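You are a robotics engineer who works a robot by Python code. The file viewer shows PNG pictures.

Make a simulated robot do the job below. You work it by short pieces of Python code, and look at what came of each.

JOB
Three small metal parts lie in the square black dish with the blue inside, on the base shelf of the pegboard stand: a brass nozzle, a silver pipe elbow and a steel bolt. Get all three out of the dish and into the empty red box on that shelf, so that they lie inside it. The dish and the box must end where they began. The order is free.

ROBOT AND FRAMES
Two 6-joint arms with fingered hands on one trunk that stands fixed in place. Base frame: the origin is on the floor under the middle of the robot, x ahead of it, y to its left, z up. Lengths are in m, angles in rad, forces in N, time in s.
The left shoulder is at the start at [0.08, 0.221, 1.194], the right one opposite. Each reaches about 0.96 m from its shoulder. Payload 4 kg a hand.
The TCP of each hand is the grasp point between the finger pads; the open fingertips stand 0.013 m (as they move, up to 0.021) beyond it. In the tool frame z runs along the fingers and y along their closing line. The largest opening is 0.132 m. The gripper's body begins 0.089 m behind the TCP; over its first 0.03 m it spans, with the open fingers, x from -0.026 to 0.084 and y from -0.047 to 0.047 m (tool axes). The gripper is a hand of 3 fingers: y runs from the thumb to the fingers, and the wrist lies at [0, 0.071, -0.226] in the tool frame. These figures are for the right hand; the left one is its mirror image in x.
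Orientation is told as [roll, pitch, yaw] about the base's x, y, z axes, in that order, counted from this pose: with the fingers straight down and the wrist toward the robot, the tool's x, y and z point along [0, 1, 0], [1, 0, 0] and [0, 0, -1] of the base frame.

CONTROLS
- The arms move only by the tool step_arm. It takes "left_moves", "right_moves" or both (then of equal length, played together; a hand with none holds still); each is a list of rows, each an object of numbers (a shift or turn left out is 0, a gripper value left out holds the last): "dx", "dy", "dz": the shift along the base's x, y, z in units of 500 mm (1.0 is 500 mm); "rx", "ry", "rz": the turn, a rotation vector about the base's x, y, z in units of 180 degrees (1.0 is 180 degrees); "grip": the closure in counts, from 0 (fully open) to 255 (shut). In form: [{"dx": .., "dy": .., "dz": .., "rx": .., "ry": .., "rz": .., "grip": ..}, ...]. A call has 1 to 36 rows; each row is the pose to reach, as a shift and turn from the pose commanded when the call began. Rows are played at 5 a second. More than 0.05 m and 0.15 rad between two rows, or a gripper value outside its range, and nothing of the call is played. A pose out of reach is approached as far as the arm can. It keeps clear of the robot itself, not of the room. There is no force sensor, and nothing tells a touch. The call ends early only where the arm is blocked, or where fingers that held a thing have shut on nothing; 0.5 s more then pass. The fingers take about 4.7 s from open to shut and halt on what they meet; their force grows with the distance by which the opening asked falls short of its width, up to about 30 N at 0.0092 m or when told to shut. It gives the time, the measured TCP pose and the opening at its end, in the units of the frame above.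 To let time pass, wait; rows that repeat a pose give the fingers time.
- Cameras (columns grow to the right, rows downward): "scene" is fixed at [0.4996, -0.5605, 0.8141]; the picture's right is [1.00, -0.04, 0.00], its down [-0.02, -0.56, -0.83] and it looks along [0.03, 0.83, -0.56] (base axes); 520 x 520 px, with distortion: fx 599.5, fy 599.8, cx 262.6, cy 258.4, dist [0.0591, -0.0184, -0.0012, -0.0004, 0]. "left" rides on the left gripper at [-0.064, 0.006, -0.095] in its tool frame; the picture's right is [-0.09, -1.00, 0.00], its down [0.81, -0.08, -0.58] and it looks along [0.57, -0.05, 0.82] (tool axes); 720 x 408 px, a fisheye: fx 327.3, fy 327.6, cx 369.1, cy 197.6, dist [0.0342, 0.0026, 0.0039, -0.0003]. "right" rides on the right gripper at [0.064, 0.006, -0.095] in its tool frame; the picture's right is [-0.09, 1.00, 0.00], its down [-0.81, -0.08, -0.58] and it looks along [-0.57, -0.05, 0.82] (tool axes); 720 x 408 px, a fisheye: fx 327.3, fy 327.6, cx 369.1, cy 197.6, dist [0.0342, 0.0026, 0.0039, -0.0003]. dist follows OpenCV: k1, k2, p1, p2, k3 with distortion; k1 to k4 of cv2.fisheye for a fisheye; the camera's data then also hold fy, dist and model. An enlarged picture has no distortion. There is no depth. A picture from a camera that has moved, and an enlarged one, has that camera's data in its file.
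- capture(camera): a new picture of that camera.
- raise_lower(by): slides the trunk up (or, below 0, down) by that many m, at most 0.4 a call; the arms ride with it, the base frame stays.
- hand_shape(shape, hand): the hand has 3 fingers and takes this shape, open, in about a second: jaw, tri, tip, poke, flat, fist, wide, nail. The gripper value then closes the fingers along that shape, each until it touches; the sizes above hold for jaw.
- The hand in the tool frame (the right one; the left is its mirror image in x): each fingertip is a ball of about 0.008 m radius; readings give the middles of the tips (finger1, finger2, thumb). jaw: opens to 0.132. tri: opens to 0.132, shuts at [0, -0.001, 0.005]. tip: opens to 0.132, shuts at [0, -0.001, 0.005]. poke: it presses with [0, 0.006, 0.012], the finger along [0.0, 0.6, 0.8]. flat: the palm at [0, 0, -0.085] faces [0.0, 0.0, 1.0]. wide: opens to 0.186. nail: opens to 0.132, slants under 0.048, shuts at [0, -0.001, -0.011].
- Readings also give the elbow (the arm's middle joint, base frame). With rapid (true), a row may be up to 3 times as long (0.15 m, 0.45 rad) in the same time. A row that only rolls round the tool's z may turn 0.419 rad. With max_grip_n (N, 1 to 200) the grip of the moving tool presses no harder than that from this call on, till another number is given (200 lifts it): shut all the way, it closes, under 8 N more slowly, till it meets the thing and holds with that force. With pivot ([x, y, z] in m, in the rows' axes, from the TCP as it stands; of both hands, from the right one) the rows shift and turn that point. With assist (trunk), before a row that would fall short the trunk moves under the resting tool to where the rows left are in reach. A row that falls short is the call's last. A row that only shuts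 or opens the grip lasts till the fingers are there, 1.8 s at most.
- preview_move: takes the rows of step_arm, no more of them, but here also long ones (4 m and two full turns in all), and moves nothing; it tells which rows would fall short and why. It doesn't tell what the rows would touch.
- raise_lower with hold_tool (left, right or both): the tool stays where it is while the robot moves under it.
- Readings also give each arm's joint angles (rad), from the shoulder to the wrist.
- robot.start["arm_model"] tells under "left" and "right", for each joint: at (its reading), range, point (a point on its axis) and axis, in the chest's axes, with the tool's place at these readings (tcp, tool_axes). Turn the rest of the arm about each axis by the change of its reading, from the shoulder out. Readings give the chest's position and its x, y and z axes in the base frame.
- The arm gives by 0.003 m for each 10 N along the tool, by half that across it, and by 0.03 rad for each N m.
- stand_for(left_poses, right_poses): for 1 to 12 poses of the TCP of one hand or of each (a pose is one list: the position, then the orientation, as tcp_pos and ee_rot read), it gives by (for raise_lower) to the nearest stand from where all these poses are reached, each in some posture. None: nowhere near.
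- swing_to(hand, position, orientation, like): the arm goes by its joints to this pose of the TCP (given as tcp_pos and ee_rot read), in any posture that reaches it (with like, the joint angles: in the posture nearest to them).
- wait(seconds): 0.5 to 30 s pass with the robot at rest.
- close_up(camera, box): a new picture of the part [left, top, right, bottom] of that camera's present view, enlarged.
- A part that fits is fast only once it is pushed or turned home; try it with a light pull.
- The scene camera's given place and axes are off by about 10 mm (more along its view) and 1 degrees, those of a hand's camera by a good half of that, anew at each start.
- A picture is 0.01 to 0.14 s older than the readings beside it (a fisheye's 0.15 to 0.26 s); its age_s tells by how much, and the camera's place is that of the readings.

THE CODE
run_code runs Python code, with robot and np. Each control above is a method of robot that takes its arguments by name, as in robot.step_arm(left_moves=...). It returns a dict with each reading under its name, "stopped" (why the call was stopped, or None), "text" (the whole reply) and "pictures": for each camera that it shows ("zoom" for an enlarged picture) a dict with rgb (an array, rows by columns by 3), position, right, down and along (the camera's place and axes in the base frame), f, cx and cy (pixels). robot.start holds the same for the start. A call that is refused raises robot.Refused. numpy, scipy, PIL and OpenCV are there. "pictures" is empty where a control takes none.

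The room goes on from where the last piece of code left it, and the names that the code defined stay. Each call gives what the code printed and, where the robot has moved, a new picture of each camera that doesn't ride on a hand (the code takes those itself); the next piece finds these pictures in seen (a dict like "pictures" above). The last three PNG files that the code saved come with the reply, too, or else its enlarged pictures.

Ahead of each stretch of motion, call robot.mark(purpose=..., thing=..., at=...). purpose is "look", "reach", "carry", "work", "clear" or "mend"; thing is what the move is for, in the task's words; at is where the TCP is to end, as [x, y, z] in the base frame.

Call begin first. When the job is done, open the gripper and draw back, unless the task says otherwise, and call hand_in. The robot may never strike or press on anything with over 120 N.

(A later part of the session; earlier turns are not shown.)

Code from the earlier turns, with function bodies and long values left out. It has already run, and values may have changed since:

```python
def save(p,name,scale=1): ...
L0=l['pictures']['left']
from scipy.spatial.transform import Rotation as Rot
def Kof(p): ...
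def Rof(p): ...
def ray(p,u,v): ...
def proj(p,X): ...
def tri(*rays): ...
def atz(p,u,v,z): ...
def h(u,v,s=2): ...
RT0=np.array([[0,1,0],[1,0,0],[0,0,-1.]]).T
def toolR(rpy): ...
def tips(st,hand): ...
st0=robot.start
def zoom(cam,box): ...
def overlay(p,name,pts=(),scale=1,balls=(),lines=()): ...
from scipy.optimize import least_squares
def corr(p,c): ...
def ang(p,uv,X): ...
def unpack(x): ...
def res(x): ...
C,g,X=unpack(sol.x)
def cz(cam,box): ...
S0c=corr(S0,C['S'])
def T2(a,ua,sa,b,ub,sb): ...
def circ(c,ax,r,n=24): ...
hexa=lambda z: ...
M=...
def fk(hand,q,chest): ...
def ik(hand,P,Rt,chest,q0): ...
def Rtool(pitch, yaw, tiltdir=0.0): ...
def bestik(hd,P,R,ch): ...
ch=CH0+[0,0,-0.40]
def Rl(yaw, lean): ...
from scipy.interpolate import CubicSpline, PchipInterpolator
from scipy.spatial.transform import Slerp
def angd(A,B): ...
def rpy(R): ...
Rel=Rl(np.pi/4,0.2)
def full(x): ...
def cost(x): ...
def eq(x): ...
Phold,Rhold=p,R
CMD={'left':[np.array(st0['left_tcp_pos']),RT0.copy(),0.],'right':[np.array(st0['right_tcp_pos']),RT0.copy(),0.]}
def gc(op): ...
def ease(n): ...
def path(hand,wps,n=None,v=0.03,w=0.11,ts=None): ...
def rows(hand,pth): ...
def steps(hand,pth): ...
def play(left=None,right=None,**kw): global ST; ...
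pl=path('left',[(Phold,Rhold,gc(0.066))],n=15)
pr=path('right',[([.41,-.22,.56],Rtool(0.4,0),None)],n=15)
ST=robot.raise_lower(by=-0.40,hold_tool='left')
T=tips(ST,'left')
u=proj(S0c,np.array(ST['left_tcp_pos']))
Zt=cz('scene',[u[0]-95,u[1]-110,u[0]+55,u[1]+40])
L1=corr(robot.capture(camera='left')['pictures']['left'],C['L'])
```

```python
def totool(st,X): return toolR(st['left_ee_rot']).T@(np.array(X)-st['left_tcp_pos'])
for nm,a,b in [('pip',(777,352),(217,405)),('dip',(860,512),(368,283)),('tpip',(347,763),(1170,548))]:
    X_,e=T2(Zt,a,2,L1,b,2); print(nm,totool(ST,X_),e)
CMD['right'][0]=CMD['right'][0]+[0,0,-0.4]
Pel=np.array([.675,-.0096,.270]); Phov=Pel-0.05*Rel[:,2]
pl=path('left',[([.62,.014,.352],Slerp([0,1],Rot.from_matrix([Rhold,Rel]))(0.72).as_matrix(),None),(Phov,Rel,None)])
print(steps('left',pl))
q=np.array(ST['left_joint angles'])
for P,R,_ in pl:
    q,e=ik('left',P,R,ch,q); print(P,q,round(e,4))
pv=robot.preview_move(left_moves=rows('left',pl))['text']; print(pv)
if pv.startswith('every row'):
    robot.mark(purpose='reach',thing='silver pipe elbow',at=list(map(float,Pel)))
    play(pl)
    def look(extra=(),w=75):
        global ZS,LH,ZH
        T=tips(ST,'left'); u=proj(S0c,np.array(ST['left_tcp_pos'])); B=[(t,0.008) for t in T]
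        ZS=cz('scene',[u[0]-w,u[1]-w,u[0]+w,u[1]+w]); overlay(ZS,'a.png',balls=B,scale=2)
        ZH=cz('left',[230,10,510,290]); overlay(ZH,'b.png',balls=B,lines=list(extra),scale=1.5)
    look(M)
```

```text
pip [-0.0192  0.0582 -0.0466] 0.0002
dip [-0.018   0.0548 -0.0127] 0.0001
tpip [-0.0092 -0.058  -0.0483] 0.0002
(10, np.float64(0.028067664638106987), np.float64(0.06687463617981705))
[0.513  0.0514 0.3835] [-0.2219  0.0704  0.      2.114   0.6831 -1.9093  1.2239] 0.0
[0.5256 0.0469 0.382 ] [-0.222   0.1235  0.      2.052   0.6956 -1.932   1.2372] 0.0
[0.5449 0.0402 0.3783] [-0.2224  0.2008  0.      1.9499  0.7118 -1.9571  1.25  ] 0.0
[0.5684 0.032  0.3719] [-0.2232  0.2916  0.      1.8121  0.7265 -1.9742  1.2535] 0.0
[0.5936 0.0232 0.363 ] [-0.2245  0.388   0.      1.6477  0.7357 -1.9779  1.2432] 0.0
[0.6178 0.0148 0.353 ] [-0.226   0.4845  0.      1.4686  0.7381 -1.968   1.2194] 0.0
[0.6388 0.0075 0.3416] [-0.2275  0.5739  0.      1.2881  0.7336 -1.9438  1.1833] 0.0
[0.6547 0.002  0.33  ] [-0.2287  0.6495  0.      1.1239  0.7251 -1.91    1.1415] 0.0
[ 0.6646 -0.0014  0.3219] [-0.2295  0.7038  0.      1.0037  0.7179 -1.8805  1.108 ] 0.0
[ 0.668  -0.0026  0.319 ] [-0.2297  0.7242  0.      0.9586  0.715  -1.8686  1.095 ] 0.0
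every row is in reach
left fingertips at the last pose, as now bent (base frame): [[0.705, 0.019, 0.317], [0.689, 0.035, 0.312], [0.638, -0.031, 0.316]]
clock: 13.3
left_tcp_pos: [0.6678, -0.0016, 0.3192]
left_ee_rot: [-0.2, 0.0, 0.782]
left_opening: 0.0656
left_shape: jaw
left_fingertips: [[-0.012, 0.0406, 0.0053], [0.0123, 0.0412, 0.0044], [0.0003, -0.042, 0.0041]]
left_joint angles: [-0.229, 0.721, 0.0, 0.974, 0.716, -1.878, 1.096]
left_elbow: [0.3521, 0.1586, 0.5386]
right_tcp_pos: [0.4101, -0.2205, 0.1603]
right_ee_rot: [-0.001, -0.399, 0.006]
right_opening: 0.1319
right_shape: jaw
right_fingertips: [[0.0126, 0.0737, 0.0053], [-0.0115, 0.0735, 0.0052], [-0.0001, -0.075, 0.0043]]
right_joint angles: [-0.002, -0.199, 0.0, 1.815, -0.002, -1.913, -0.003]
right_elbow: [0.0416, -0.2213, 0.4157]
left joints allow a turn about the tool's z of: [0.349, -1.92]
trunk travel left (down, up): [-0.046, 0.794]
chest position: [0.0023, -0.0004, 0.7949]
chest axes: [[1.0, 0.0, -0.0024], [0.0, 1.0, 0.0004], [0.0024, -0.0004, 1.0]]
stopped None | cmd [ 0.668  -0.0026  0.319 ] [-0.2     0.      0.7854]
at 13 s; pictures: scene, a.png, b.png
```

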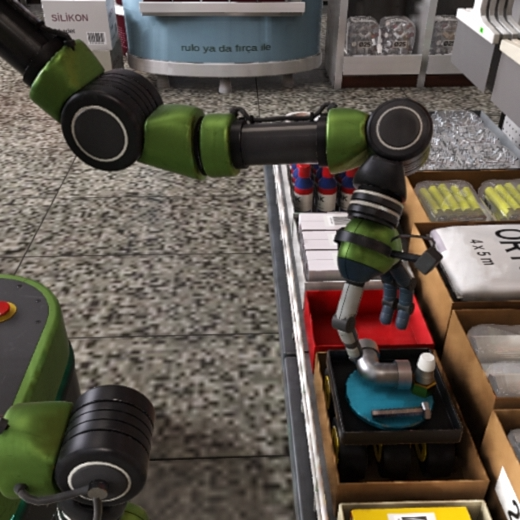

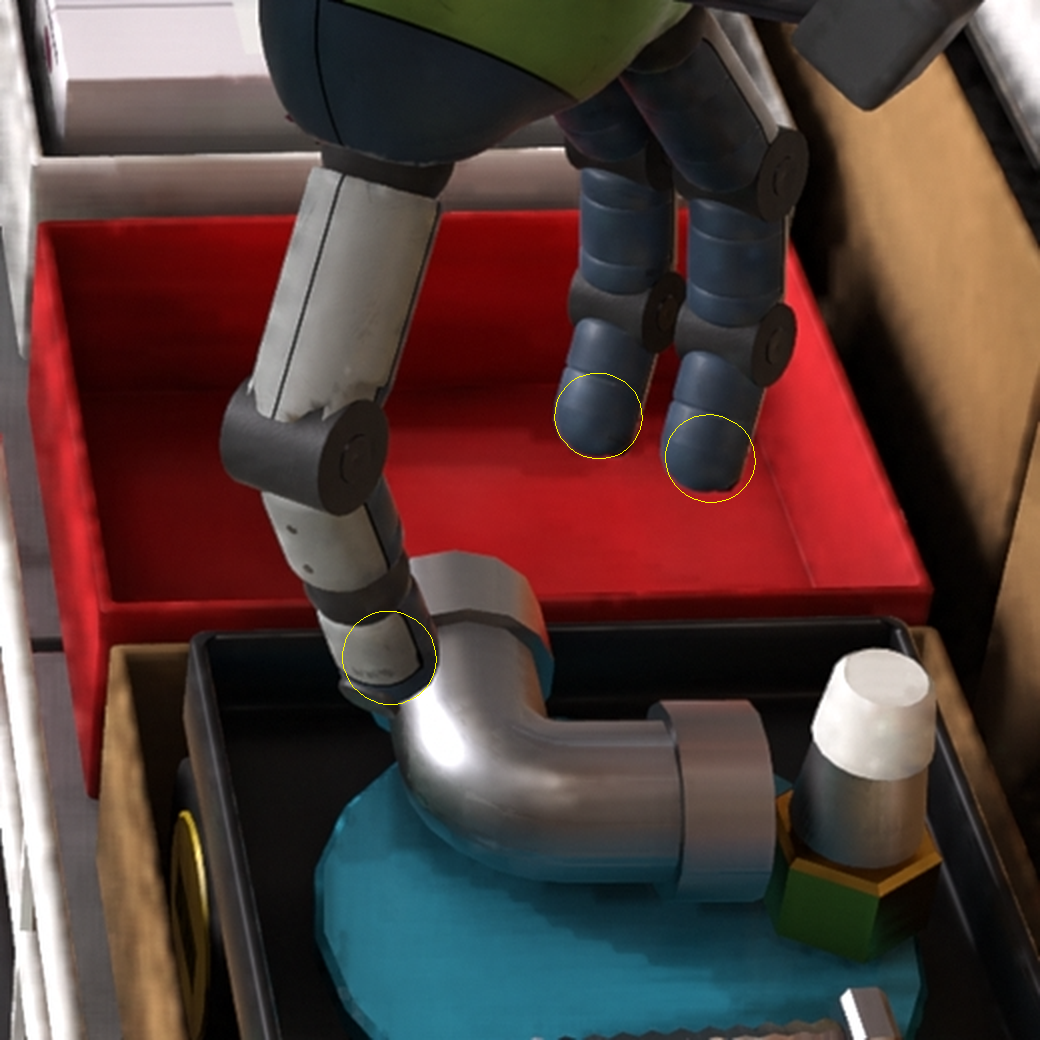

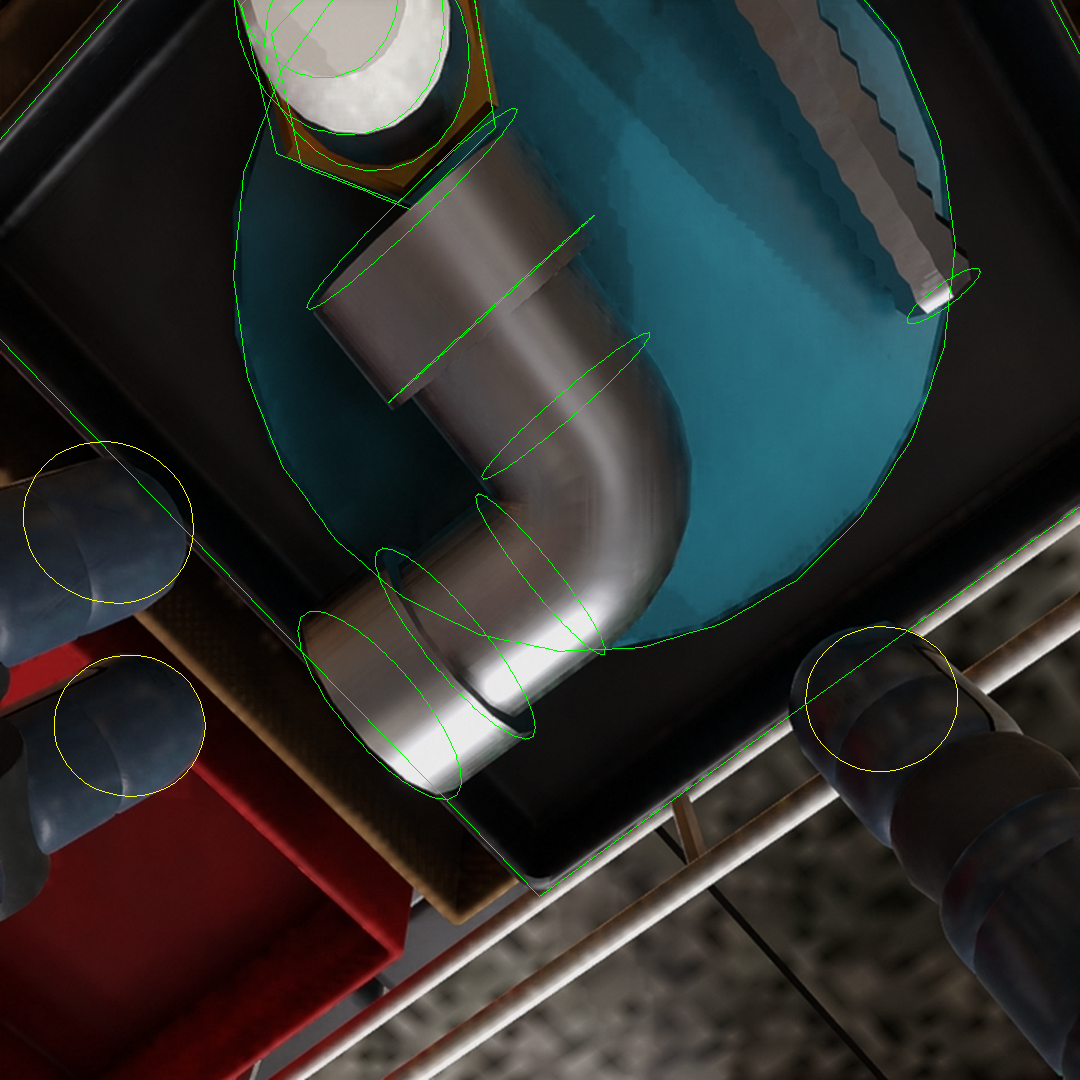

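```python
ZH1=ZH;ZS1=ZS
for q_ in [(313,305),(394,408),(510,130),(588,238),(304,628),(384,557),(455,792),(532,737),(692,480),(685,535),(665,585),(500,498)]: print(q_,atz(ZH,*h(*q_,1.5),0.2695))
for q_ in [(0,325),(150,478),(500,850),(540,882),(800,690)]: print('rim',q_,atz(ZH,*h(*q_,1.5),0.261))
for q_ in [(700,620),(700,630)]: print('rim s',atz(ZS,*h(*q_),0.261))
Zq=cz('left',[150,0,330,180]); 
im=np.clip(255*(Zq['rgb']/255.)**0.55,0,255); Zq2=dict(Zq); Zq2['rgb']=im; overlay(Zq2,'a.png',lines=M,scale=1.5)
Zq3=cz('left',[330,0,560,120]); Zq3['rgb']=np.clip(255*(Zq3['rgb']/255.)**0.6,0,255); overlay(Zq3,'b.png',lines=M,scale=1.5)
Zq4=cz('scene',[325,310,412,397]); overlay(Zq4,'c.png',balls=[(t,0.008) for t in tips(ST,'left')],scale=2)
```

```text
(313, 305) [ 0.7117 -0.0049  0.2695]
(394, 408) [ 0.6949 -0.0042  0.2695]
(510, 130) [ 0.7104 -0.0386  0.2695]
(588, 238) [ 0.6944 -0.0384  0.2695]
(304, 628) [0.6802 0.028  0.2695]
(384, 557) [0.6804 0.0113 0.2695]
(455, 792) [0.6448 0.0289 0.2695]
(532, 737) [0.6442 0.0131 0.2695]
(692, 480) [ 0.6602 -0.0303  0.2695]
(685, 535) [ 0.6545 -0.0247  0.2695]
(665, 585) [ 0.6504 -0.0179  0.2695]
(500, 498) [ 0.676  -0.0074  0.2695]
rim (0, 325) [0.739  0.0323 0.261 ]
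rim (150, 478) [0.7109 0.0321 0.261 ]
rim (500, 850) [0.6283 0.0335 0.261 ]
rim (540, 882) [0.6188 0.0323 0.261 ]
rim (800, 690) [ 0.6193 -0.0237  0.261 ]
rim s [0.7151 0.0349 0.261 ]
rim s [0.7145 0.0321 0.261 ]
at 13 s; pictures: a.png, b.png, c.png
```

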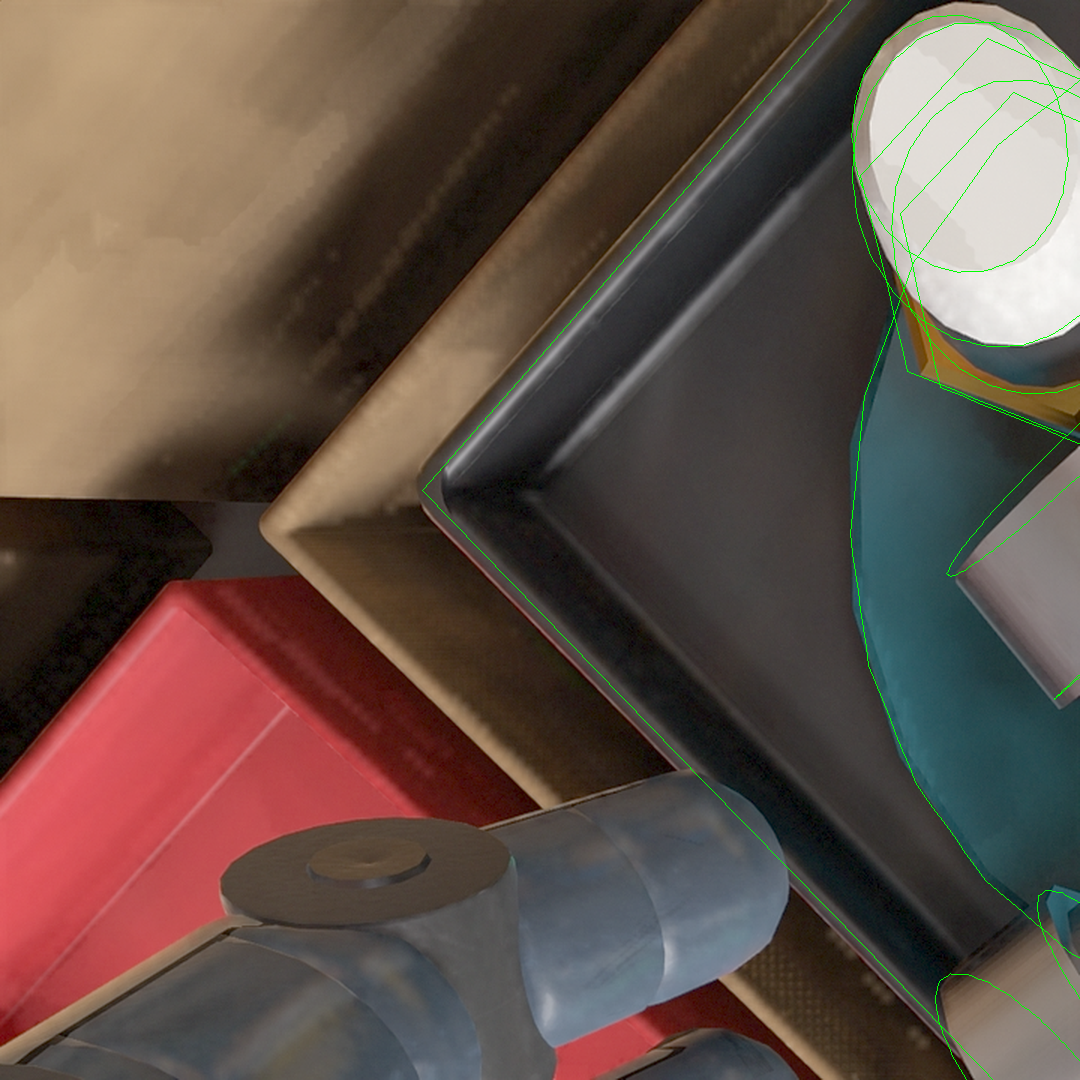

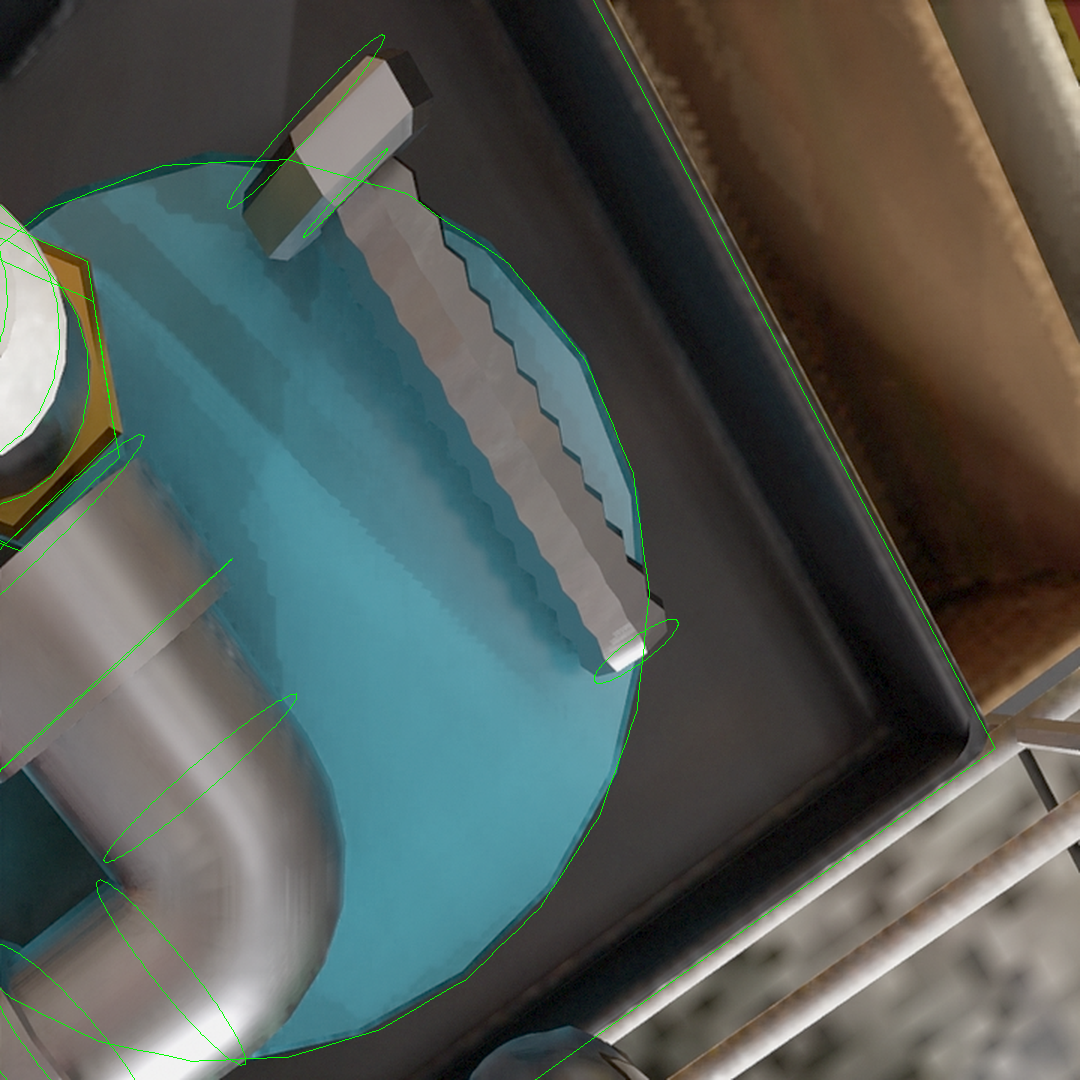

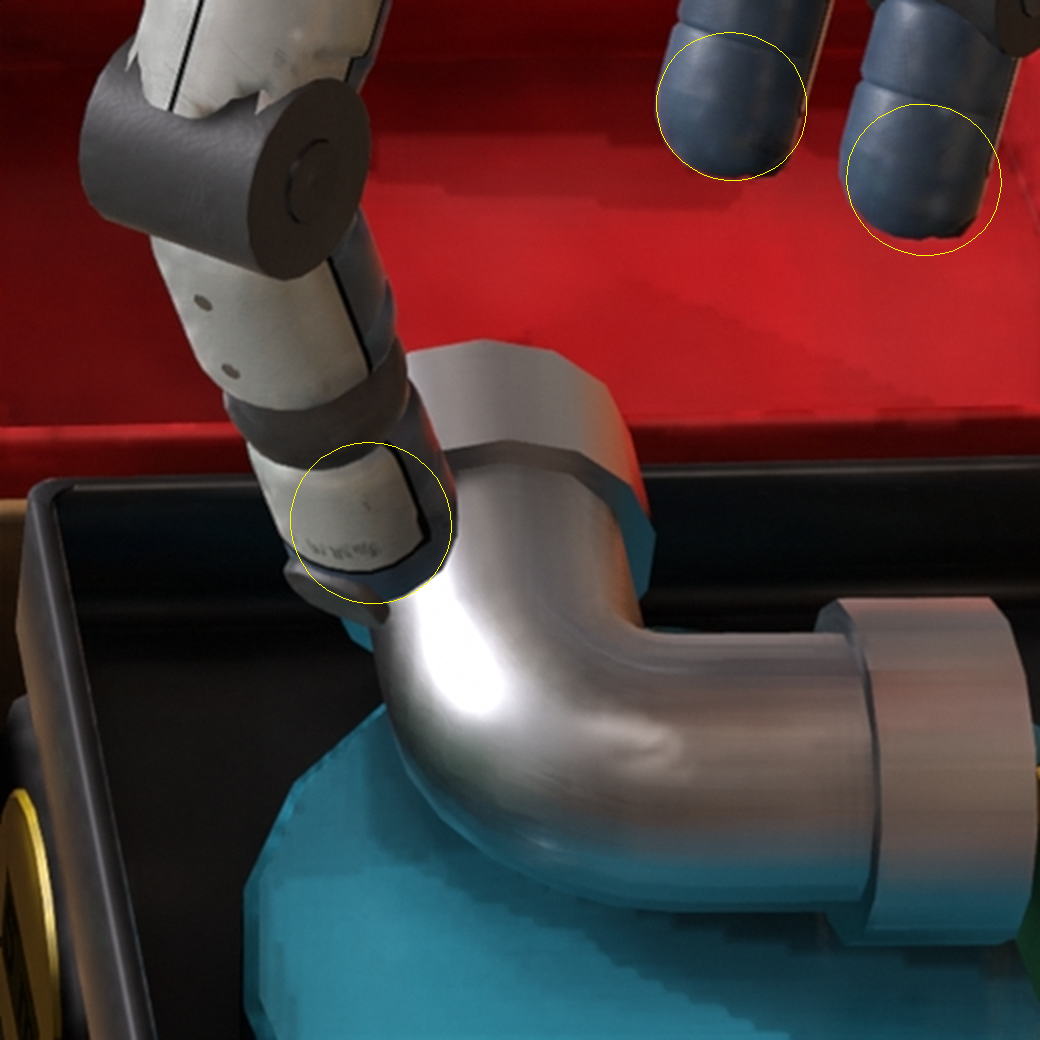

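```python
def Rg(yaw,lean,tilt=0):  # tilt>0 raises the finger side
    return Rot.from_euler('z',yaw).as_matrix()@Rot.from_euler('y',-tilt).as_matrix()@Rot.from_euler('x',-lean).as_matrix()@RT0
Rel=Rg(np.pi/4,0.13,0.08)
OFF=np.array([-0.0002,0.0009,0.0003])
mid=np.array([.6730,-.0109,.2672]); Pel=mid-0.0047*Rel[:,2]-OFF
print(Pel,[Pel+OFF+Rel@np.array(t) for t in ([-.012,.0362,.005],[.012,.0362,.005],[0,-.0373,.004])],ik('left',Pel,Rel,ch,q))
pl=path('left',[(Pel+[-.001,0.0008,0.024],Rel,gc(0.057)),(Pel,Rel,None)],n=8); print(steps('left',pl))
robot.mark(purpose='reach',thing='silver pipe elbow',at=list(map(float,Pel)))
play(pl); look(M,55)
```

```text
[ 0.6725 -0.0116  0.2715] [array([0.7069, 0.0061, 0.2713]), array([0.6902, 0.0231, 0.2682]), array([ 0.6466, -0.0372,  0.2649])] (array([-0.2794,  0.7879,  0.    ,  0.7254,  0.5971, -1.72  ,  1.0418]), np.float64(3.287767303954892e-11))
(8, np.float64(0.009789101457464386), np.float64(0.03614992190223923))
clock: 15.5
left_tcp_pos: [0.6721, -0.0131, 0.2955]
left_ee_rot: [-0.144, -0.036, 0.771]
left_opening: 0.0572
left_shape: jaw
left_fingertips: [[-0.0122, 0.0373, 0.0053], [0.0119, 0.0368, 0.0047], [0.0003, -0.0375, 0.0023]]
left_joint angles: [-0.265, 0.806, 0.0, 0.749, 0.642, -1.782, 1.049]
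left_elbow: [0.3682, 0.1418, 0.5592]
right_tcp_pos: [0.4099, -0.2206, 0.1612]
right_ee_rot: [-0.003, -0.401, 0.004]
right_opening: 0.1319
right_shape: jaw
right_fingertips: [[0.0126, 0.0737, 0.0053], [-0.0115, 0.0735, 0.0052], [-0.0001, -0.075, 0.0043]]
right_joint angles: [0.0, -0.197, 0.0, 1.808, -0.002, -1.911, -0.003]
right_elbow: [0.0463, -0.2223, 0.4202]
left joints allow a turn about the tool's z of: [0.524, -1.745]
trunk travel left (down, up): [-0.046, 0.794]
chest position: [-0.0012, 0.001, 0.7943]
chest axes: [[1.0, 0.0, 0.0028], [0.0, 1.0, 0.0], [-0.0028, 0.0, 1.0]]
stopped None | cmd [ 0.6725 -0.0116  0.2715] [-0.13   -0.08    0.7854]
at 16 s; pictures: scene, a.png, b.png
```

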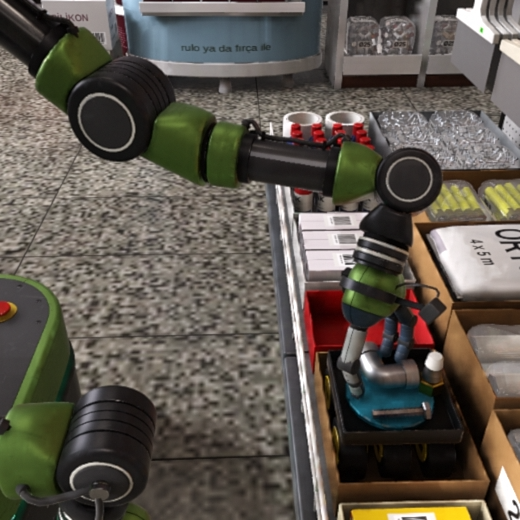

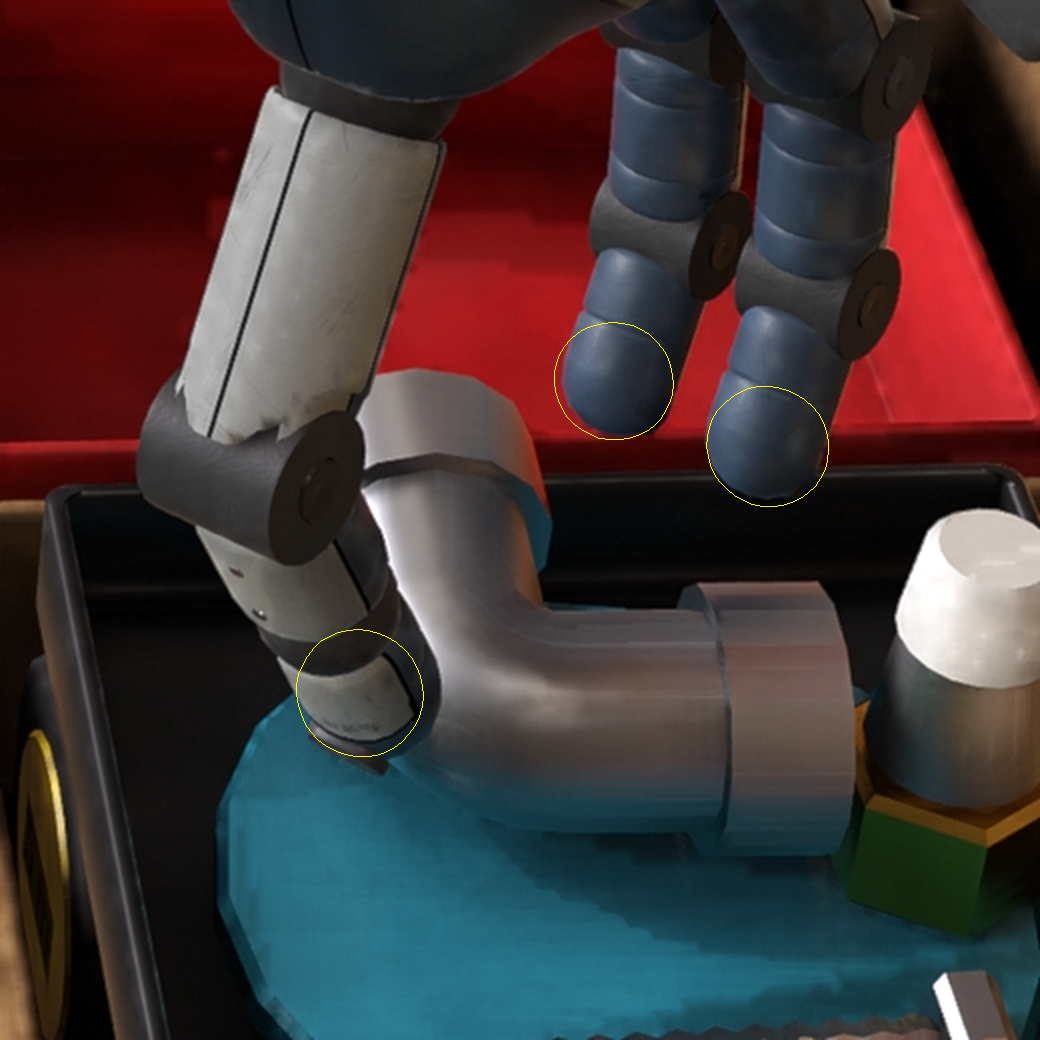

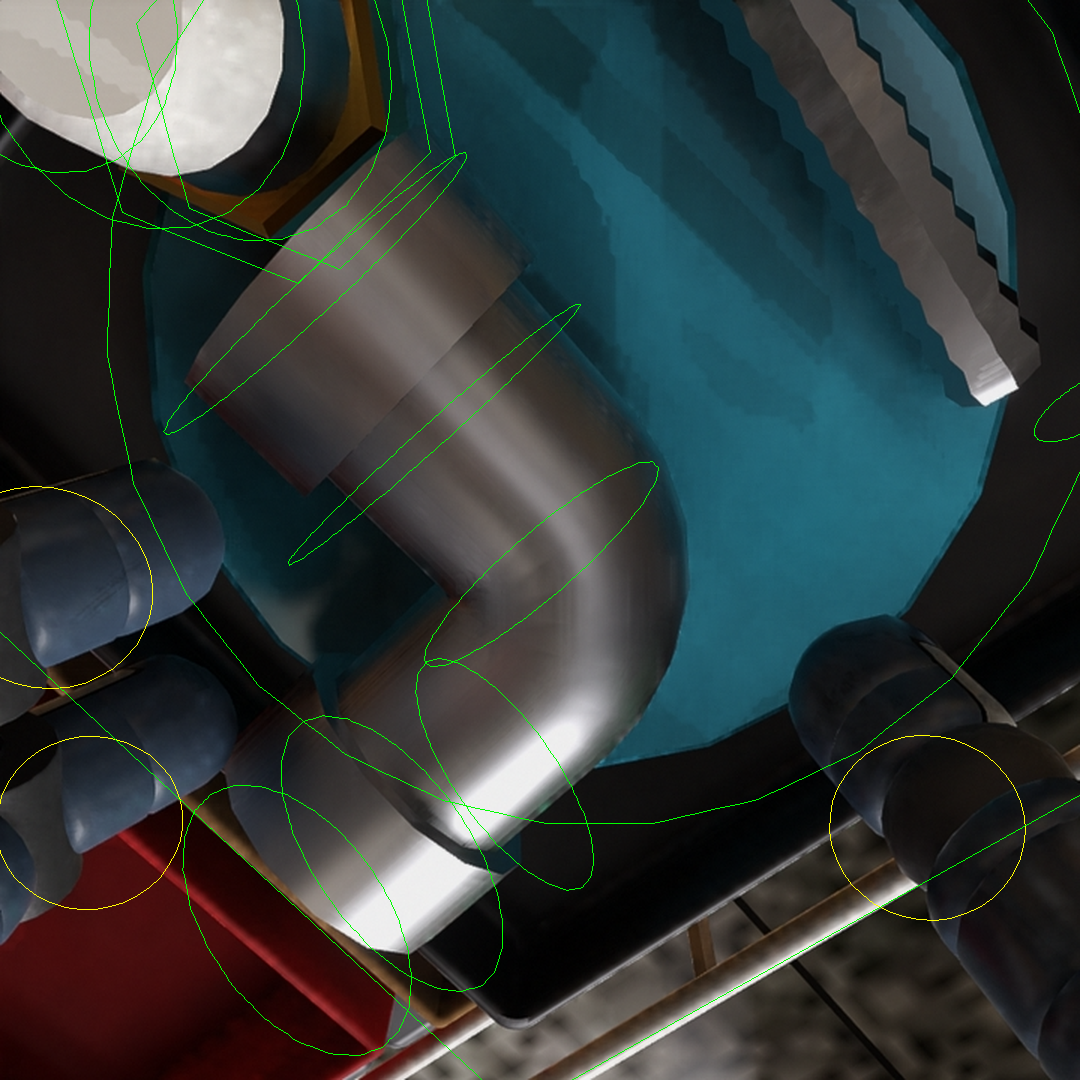

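```python
c_=robot.capture(camera='left'); print(c_['text'],[k for k in c_]); Lc=c_['pictures']['left']; print({k:v for k,v in Lc.items() if k!='rgb'})
Rct=toolR(st0['left_ee_rot']).T@Rof(L0); pct=totool(st0,L0['position'])
def posefromcam(Lc):
    R=Rof(Lc)@np.linalg.inv(Rct); return Lc['position']-R@pct,R
P_,R_=posefromcam(Lc); print(P_,rpy(R_))
Zq=cz('scene',[300,290,470,460]); overlay(Zq,'a.png',lines=M,scale=2)
Zq=cz('left',[230,10,510,290]); overlay(Zq,'b.png',lines=M,scale=1.5)
```

```text
taken ['stopped', 'text', 'taken', 'pictures']
{'position': array([ 0.7067, -0.0481,  0.3751]), 'right': array([-0.6367, -0.7689, -0.0587]), 'down': array([-0.7   ,  0.5445,  0.4621]), 'along': array([-0.3234,  0.3352, -0.8849]), 'f': 327.3, 'cx': 369.1, 'cy': 197.6, 'fy': 327.6, 'dist': array([ 0.0342,  0.0026,  0.0039, -0.0003]), 'model': 'fisheye', 'age_s': 0.241}
[ 0.6723 -0.0119  0.2723] [-0.1267 -0.0714  0.7853]
at 16 s; pictures: a.png, b.png
```

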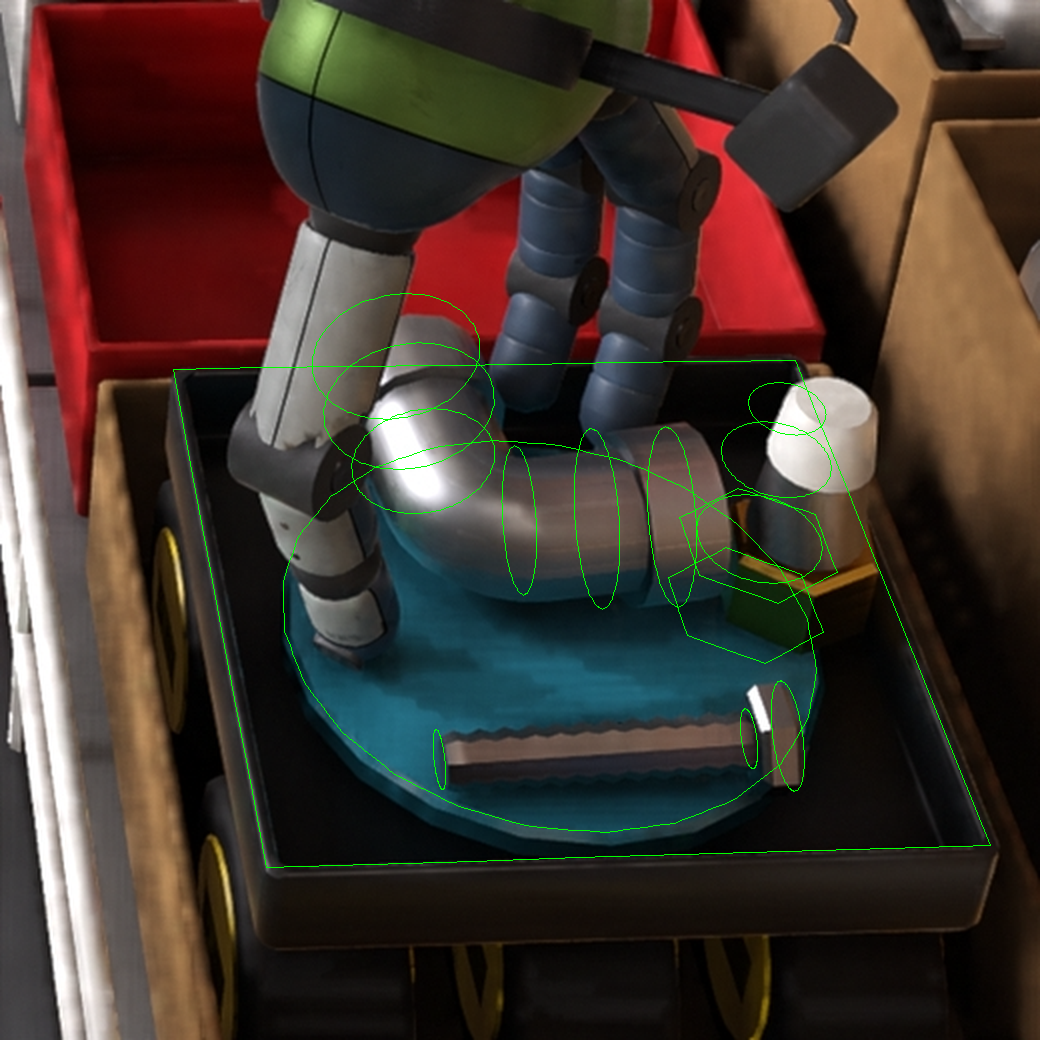

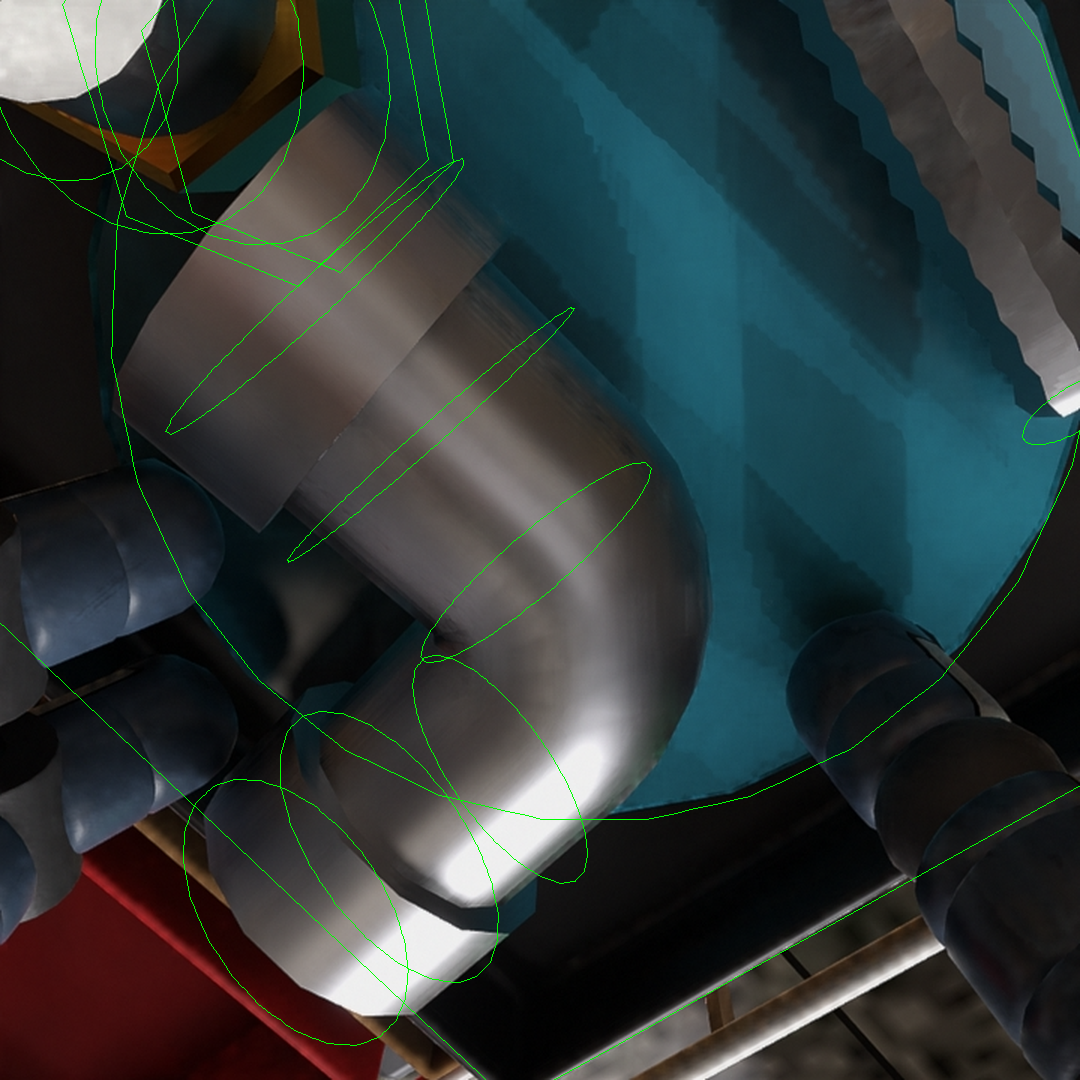

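```python
def bright(p,g=0.65):
    q=dict(p); q['rgb']=np.clip(255*(p['rgb']/255.)**g,0,255); return q
P_,R_=posefromcam(robot.capture(camera='left')['pictures']['left']); print(P_,rpy(R_))
Za2=cz('scene',[340,320,455,435]); overlay(bright(Za2),'a.png',scale=2)
Zb2=cz('left',[200,0,520,320]); overlay(bright(Zb2),'b.png',scale=2)
overlay(bright(ZS),'c.png',lines=M,scale=2)
```

```text
[ 0.6723 -0.0119  0.2723] [-0.1267 -0.0714  0.7853]
at 16 s; pictures: a.png, b.png, c.png
```

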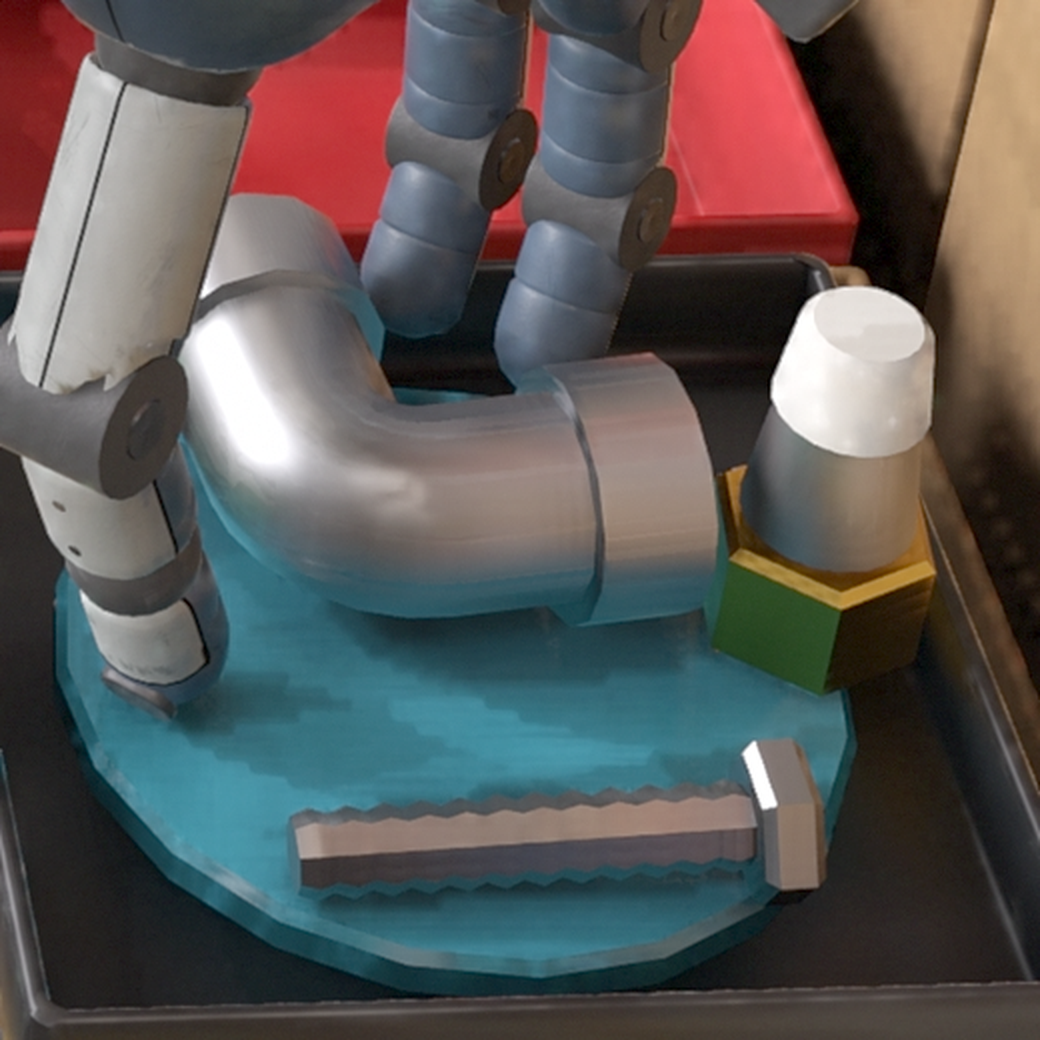

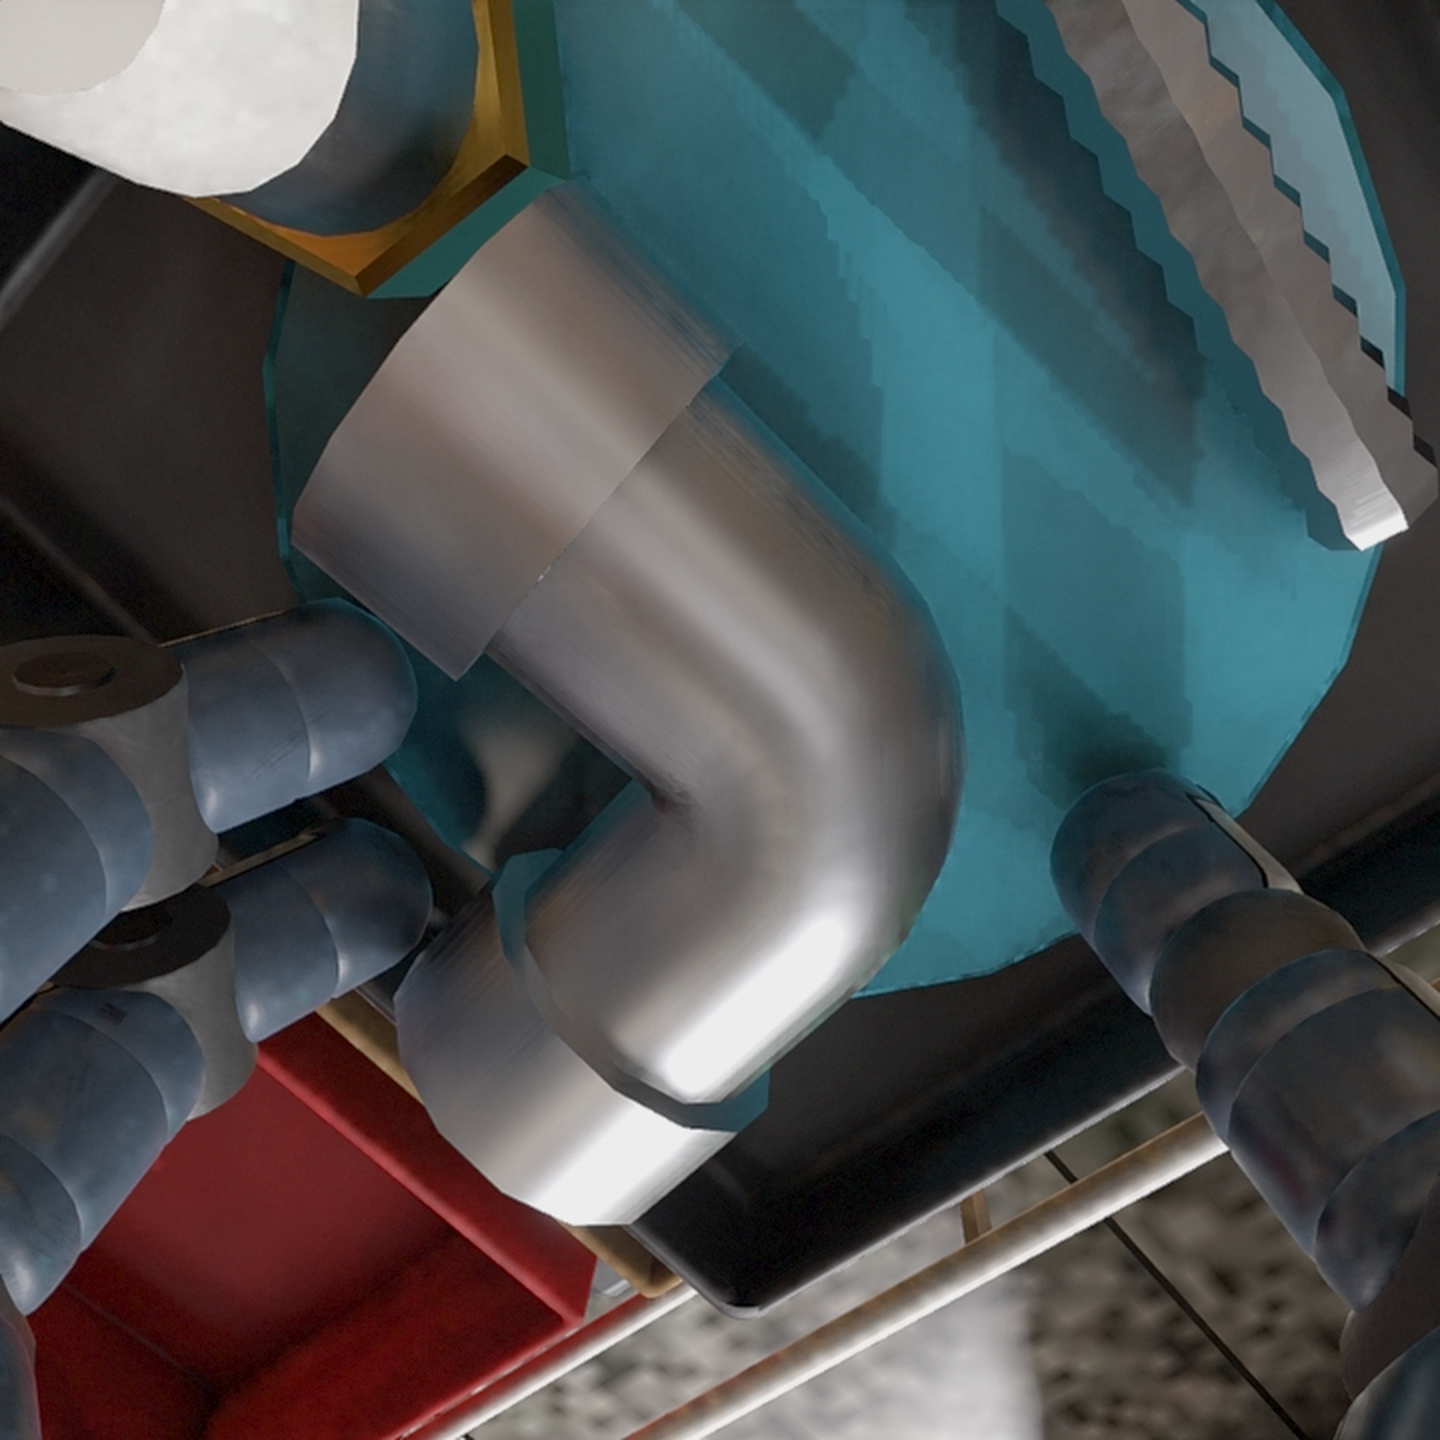

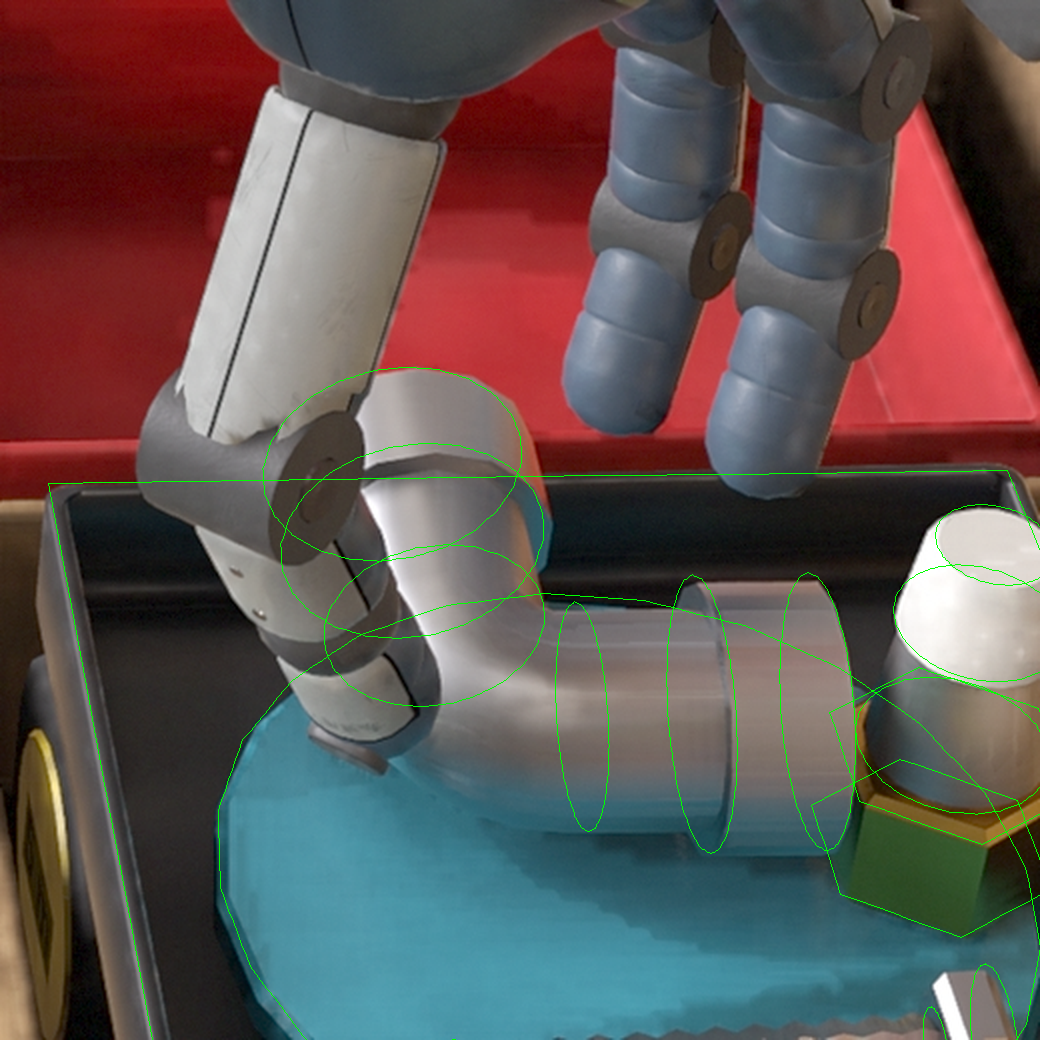

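```python
def ringdist(p,uv,c,ax,r):
    o,d=ray(p,*uv); pts=np.array(circ(c,ax,r,360)); v=pts-o; return np.min(np.linalg.norm(np.cross(v,d),axis=1))
def elbow_rings(x,L1=.0325,L2=.049):
    R=Rot.from_rotvec(x[3:6]).as_matrix(); c=x[:3]
    return {'Ao':(c+R[:,0]*L2,R[:,0]),'Ai':(c+R[:,0]*L1,R[:,0]),'Bi':(c+R[:,1]*L1,R[:,1]),'Bo':(c+R[:,1]*L2,R[:,1])}
def elbow_lines(x): return [circ(c,a,.0177) for c,a in elbow_rings(x).values()]
eo=[(Zb2,{'Ao':[(295,530),(330,440),(400,335),(500,235),(555,190)],'Ai':[(458,680),(540,580),(610,495),(690,405),(740,348)],'Bi':[(497,880),(505,960),(560,1040),(640,1102),(735,1132),(767,1105),(510,857)],'Bo':[(395,995),(405,1085),(500,1190),(570,1222),(630,1224)]}),
(Za2,{'Ao':[(655,354),(695,405),(715,480),(715,570),(703,612)],'Ai':[(548,367),(585,420),(605,500),(605,575),(592,622)],'Bi':[(220,288),(280,270),(340,283),(380,325)],'Bo':[(240,195),(300,198),(335,225)]})]
def f(x):
    rg=elbow_rings(x); return [ringdist(p,h(*uv),*rg[k],.0177) for p,o in eo for k in o for uv in o[k]]
s_=least_squares(f,[.669,-.023,.27,0,0,.17],x_scale=[.01]*3+[.2]*3,diff_step=None); EX=s_.x; print(EX,np.abs(s_.fun).max())
Re=Rot.from_rotvec(EX[3:]).as_matrix()
for t in ([-.0122,.0373,.0053],[.0119,.0368,.0047],[0,-.0375,.004]): print('tip in elbow frame',Re.T@(P_+R_@t-EX[:3]),P_+R_@t)
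print('hex',T2(Za2,(728,560),2,Zb2,(528,169),2),T2(Za2,(716,478),2,Zb2,(364,296),2))
for q_ in [(840,610),(728,560),(935,572),(716,478)]: print('hex',atz(Za2,*h(*q_),0.2692))
print('top',atz(Za2,*h(868,323),0.3067),'base',atz(Za2,*h(824,694),0.2523))
print('dish',atz(Za2,*h(42,1015),0.261),atz(Za2,*h(818,260),0.261))
```

```text
[ 0.6696 -0.026   0.2683  0.0237 -0.0081  0.1301] 0.0007755641199529567
tip in elbow frame [0.042  0.0264 0.0019] [0.7078 0.0056 0.2712]
tip in elbow frame [ 0.0271  0.0451 -0.0009] [0.6907 0.0223 0.2687]
tip in elbow frame [-0.0247 -0.0095 -0.0022] [ 0.6464 -0.0385  0.2656]
hex (array([ 0.7229, -0.0352,  0.2693]), np.float64(0.0008)) (array([ 0.7254, -0.0188,  0.2685]), np.float64(0.0007))
hex [ 0.735  -0.0449  0.2692]
hex [ 0.7221 -0.0351  0.2692]
hex [ 0.7499 -0.0383  0.2692]
hex [ 0.7245 -0.0195  0.2692]
top [ 0.737  -0.0288  0.3067] base [ 0.7357 -0.0443  0.2523]
dish [ 0.6181 -0.1031  0.261 ] [0.7544 0.0331 0.261 ]
at 16 s; pictures: none, as the robot has not moved
```

```python
def grip(g_,n=1,**kw):
    P,R,_=CMD['left']; return play([(P,R,float(g_))]*n,**kw)
robot.mark(purpose='reach',thing='silver pipe elbow',at=list(map(float,Pel)))
grip(255,max_grip_n=14)
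```

```text
clock: 17.7
left_tcp_pos: [0.6708, -0.0111, 0.2722]
left_ee_rot: [-0.128, -0.079, 0.785]
left_opening: 0.0402
left_shape: jaw
left_fingertips: [[-0.0119, 0.0268, 0.004], [0.0122, 0.0278, 0.005], [0.0, -0.0263, 0.0026]]
left_joint angles: [-0.278, 0.782, 0.0, 0.745, 0.597, -1.73, 1.049]
left_elbow: [0.3594, 0.1424, 0.5529]
right_tcp_pos: [0.4101, -0.2205, 0.1604]
right_ee_rot: [-0.003, -0.398, 0.003]
right_opening: 0.1319
right_shape: jaw
right_fingertips: [[0.0126, 0.0737, 0.0053], [-0.0115, 0.0735, 0.0052], [-0.0001, -0.075, 0.0043]]
right_joint angles: [0.0, -0.199, 0.0, 1.815, -0.002, -1.915, -0.003]
right_elbow: [0.044, -0.2221, 0.4175]
left joints allow a turn about the tool's z of: [0.524, -1.745]
trunk travel left (down, up): [-0.046, 0.794]
chest position: [0.0025, -0.0008, 0.7934]
chest axes: [[1.0, 0.0, -0.0025], [0.0, 1.0, 0.0005], [0.0025, -0.0005, 1.0]]
stopped None | cmd [ 0.6725 -0.0116  0.2715] [-0.13   -0.08    0.7854]
at 18 s; pictures: scene
```

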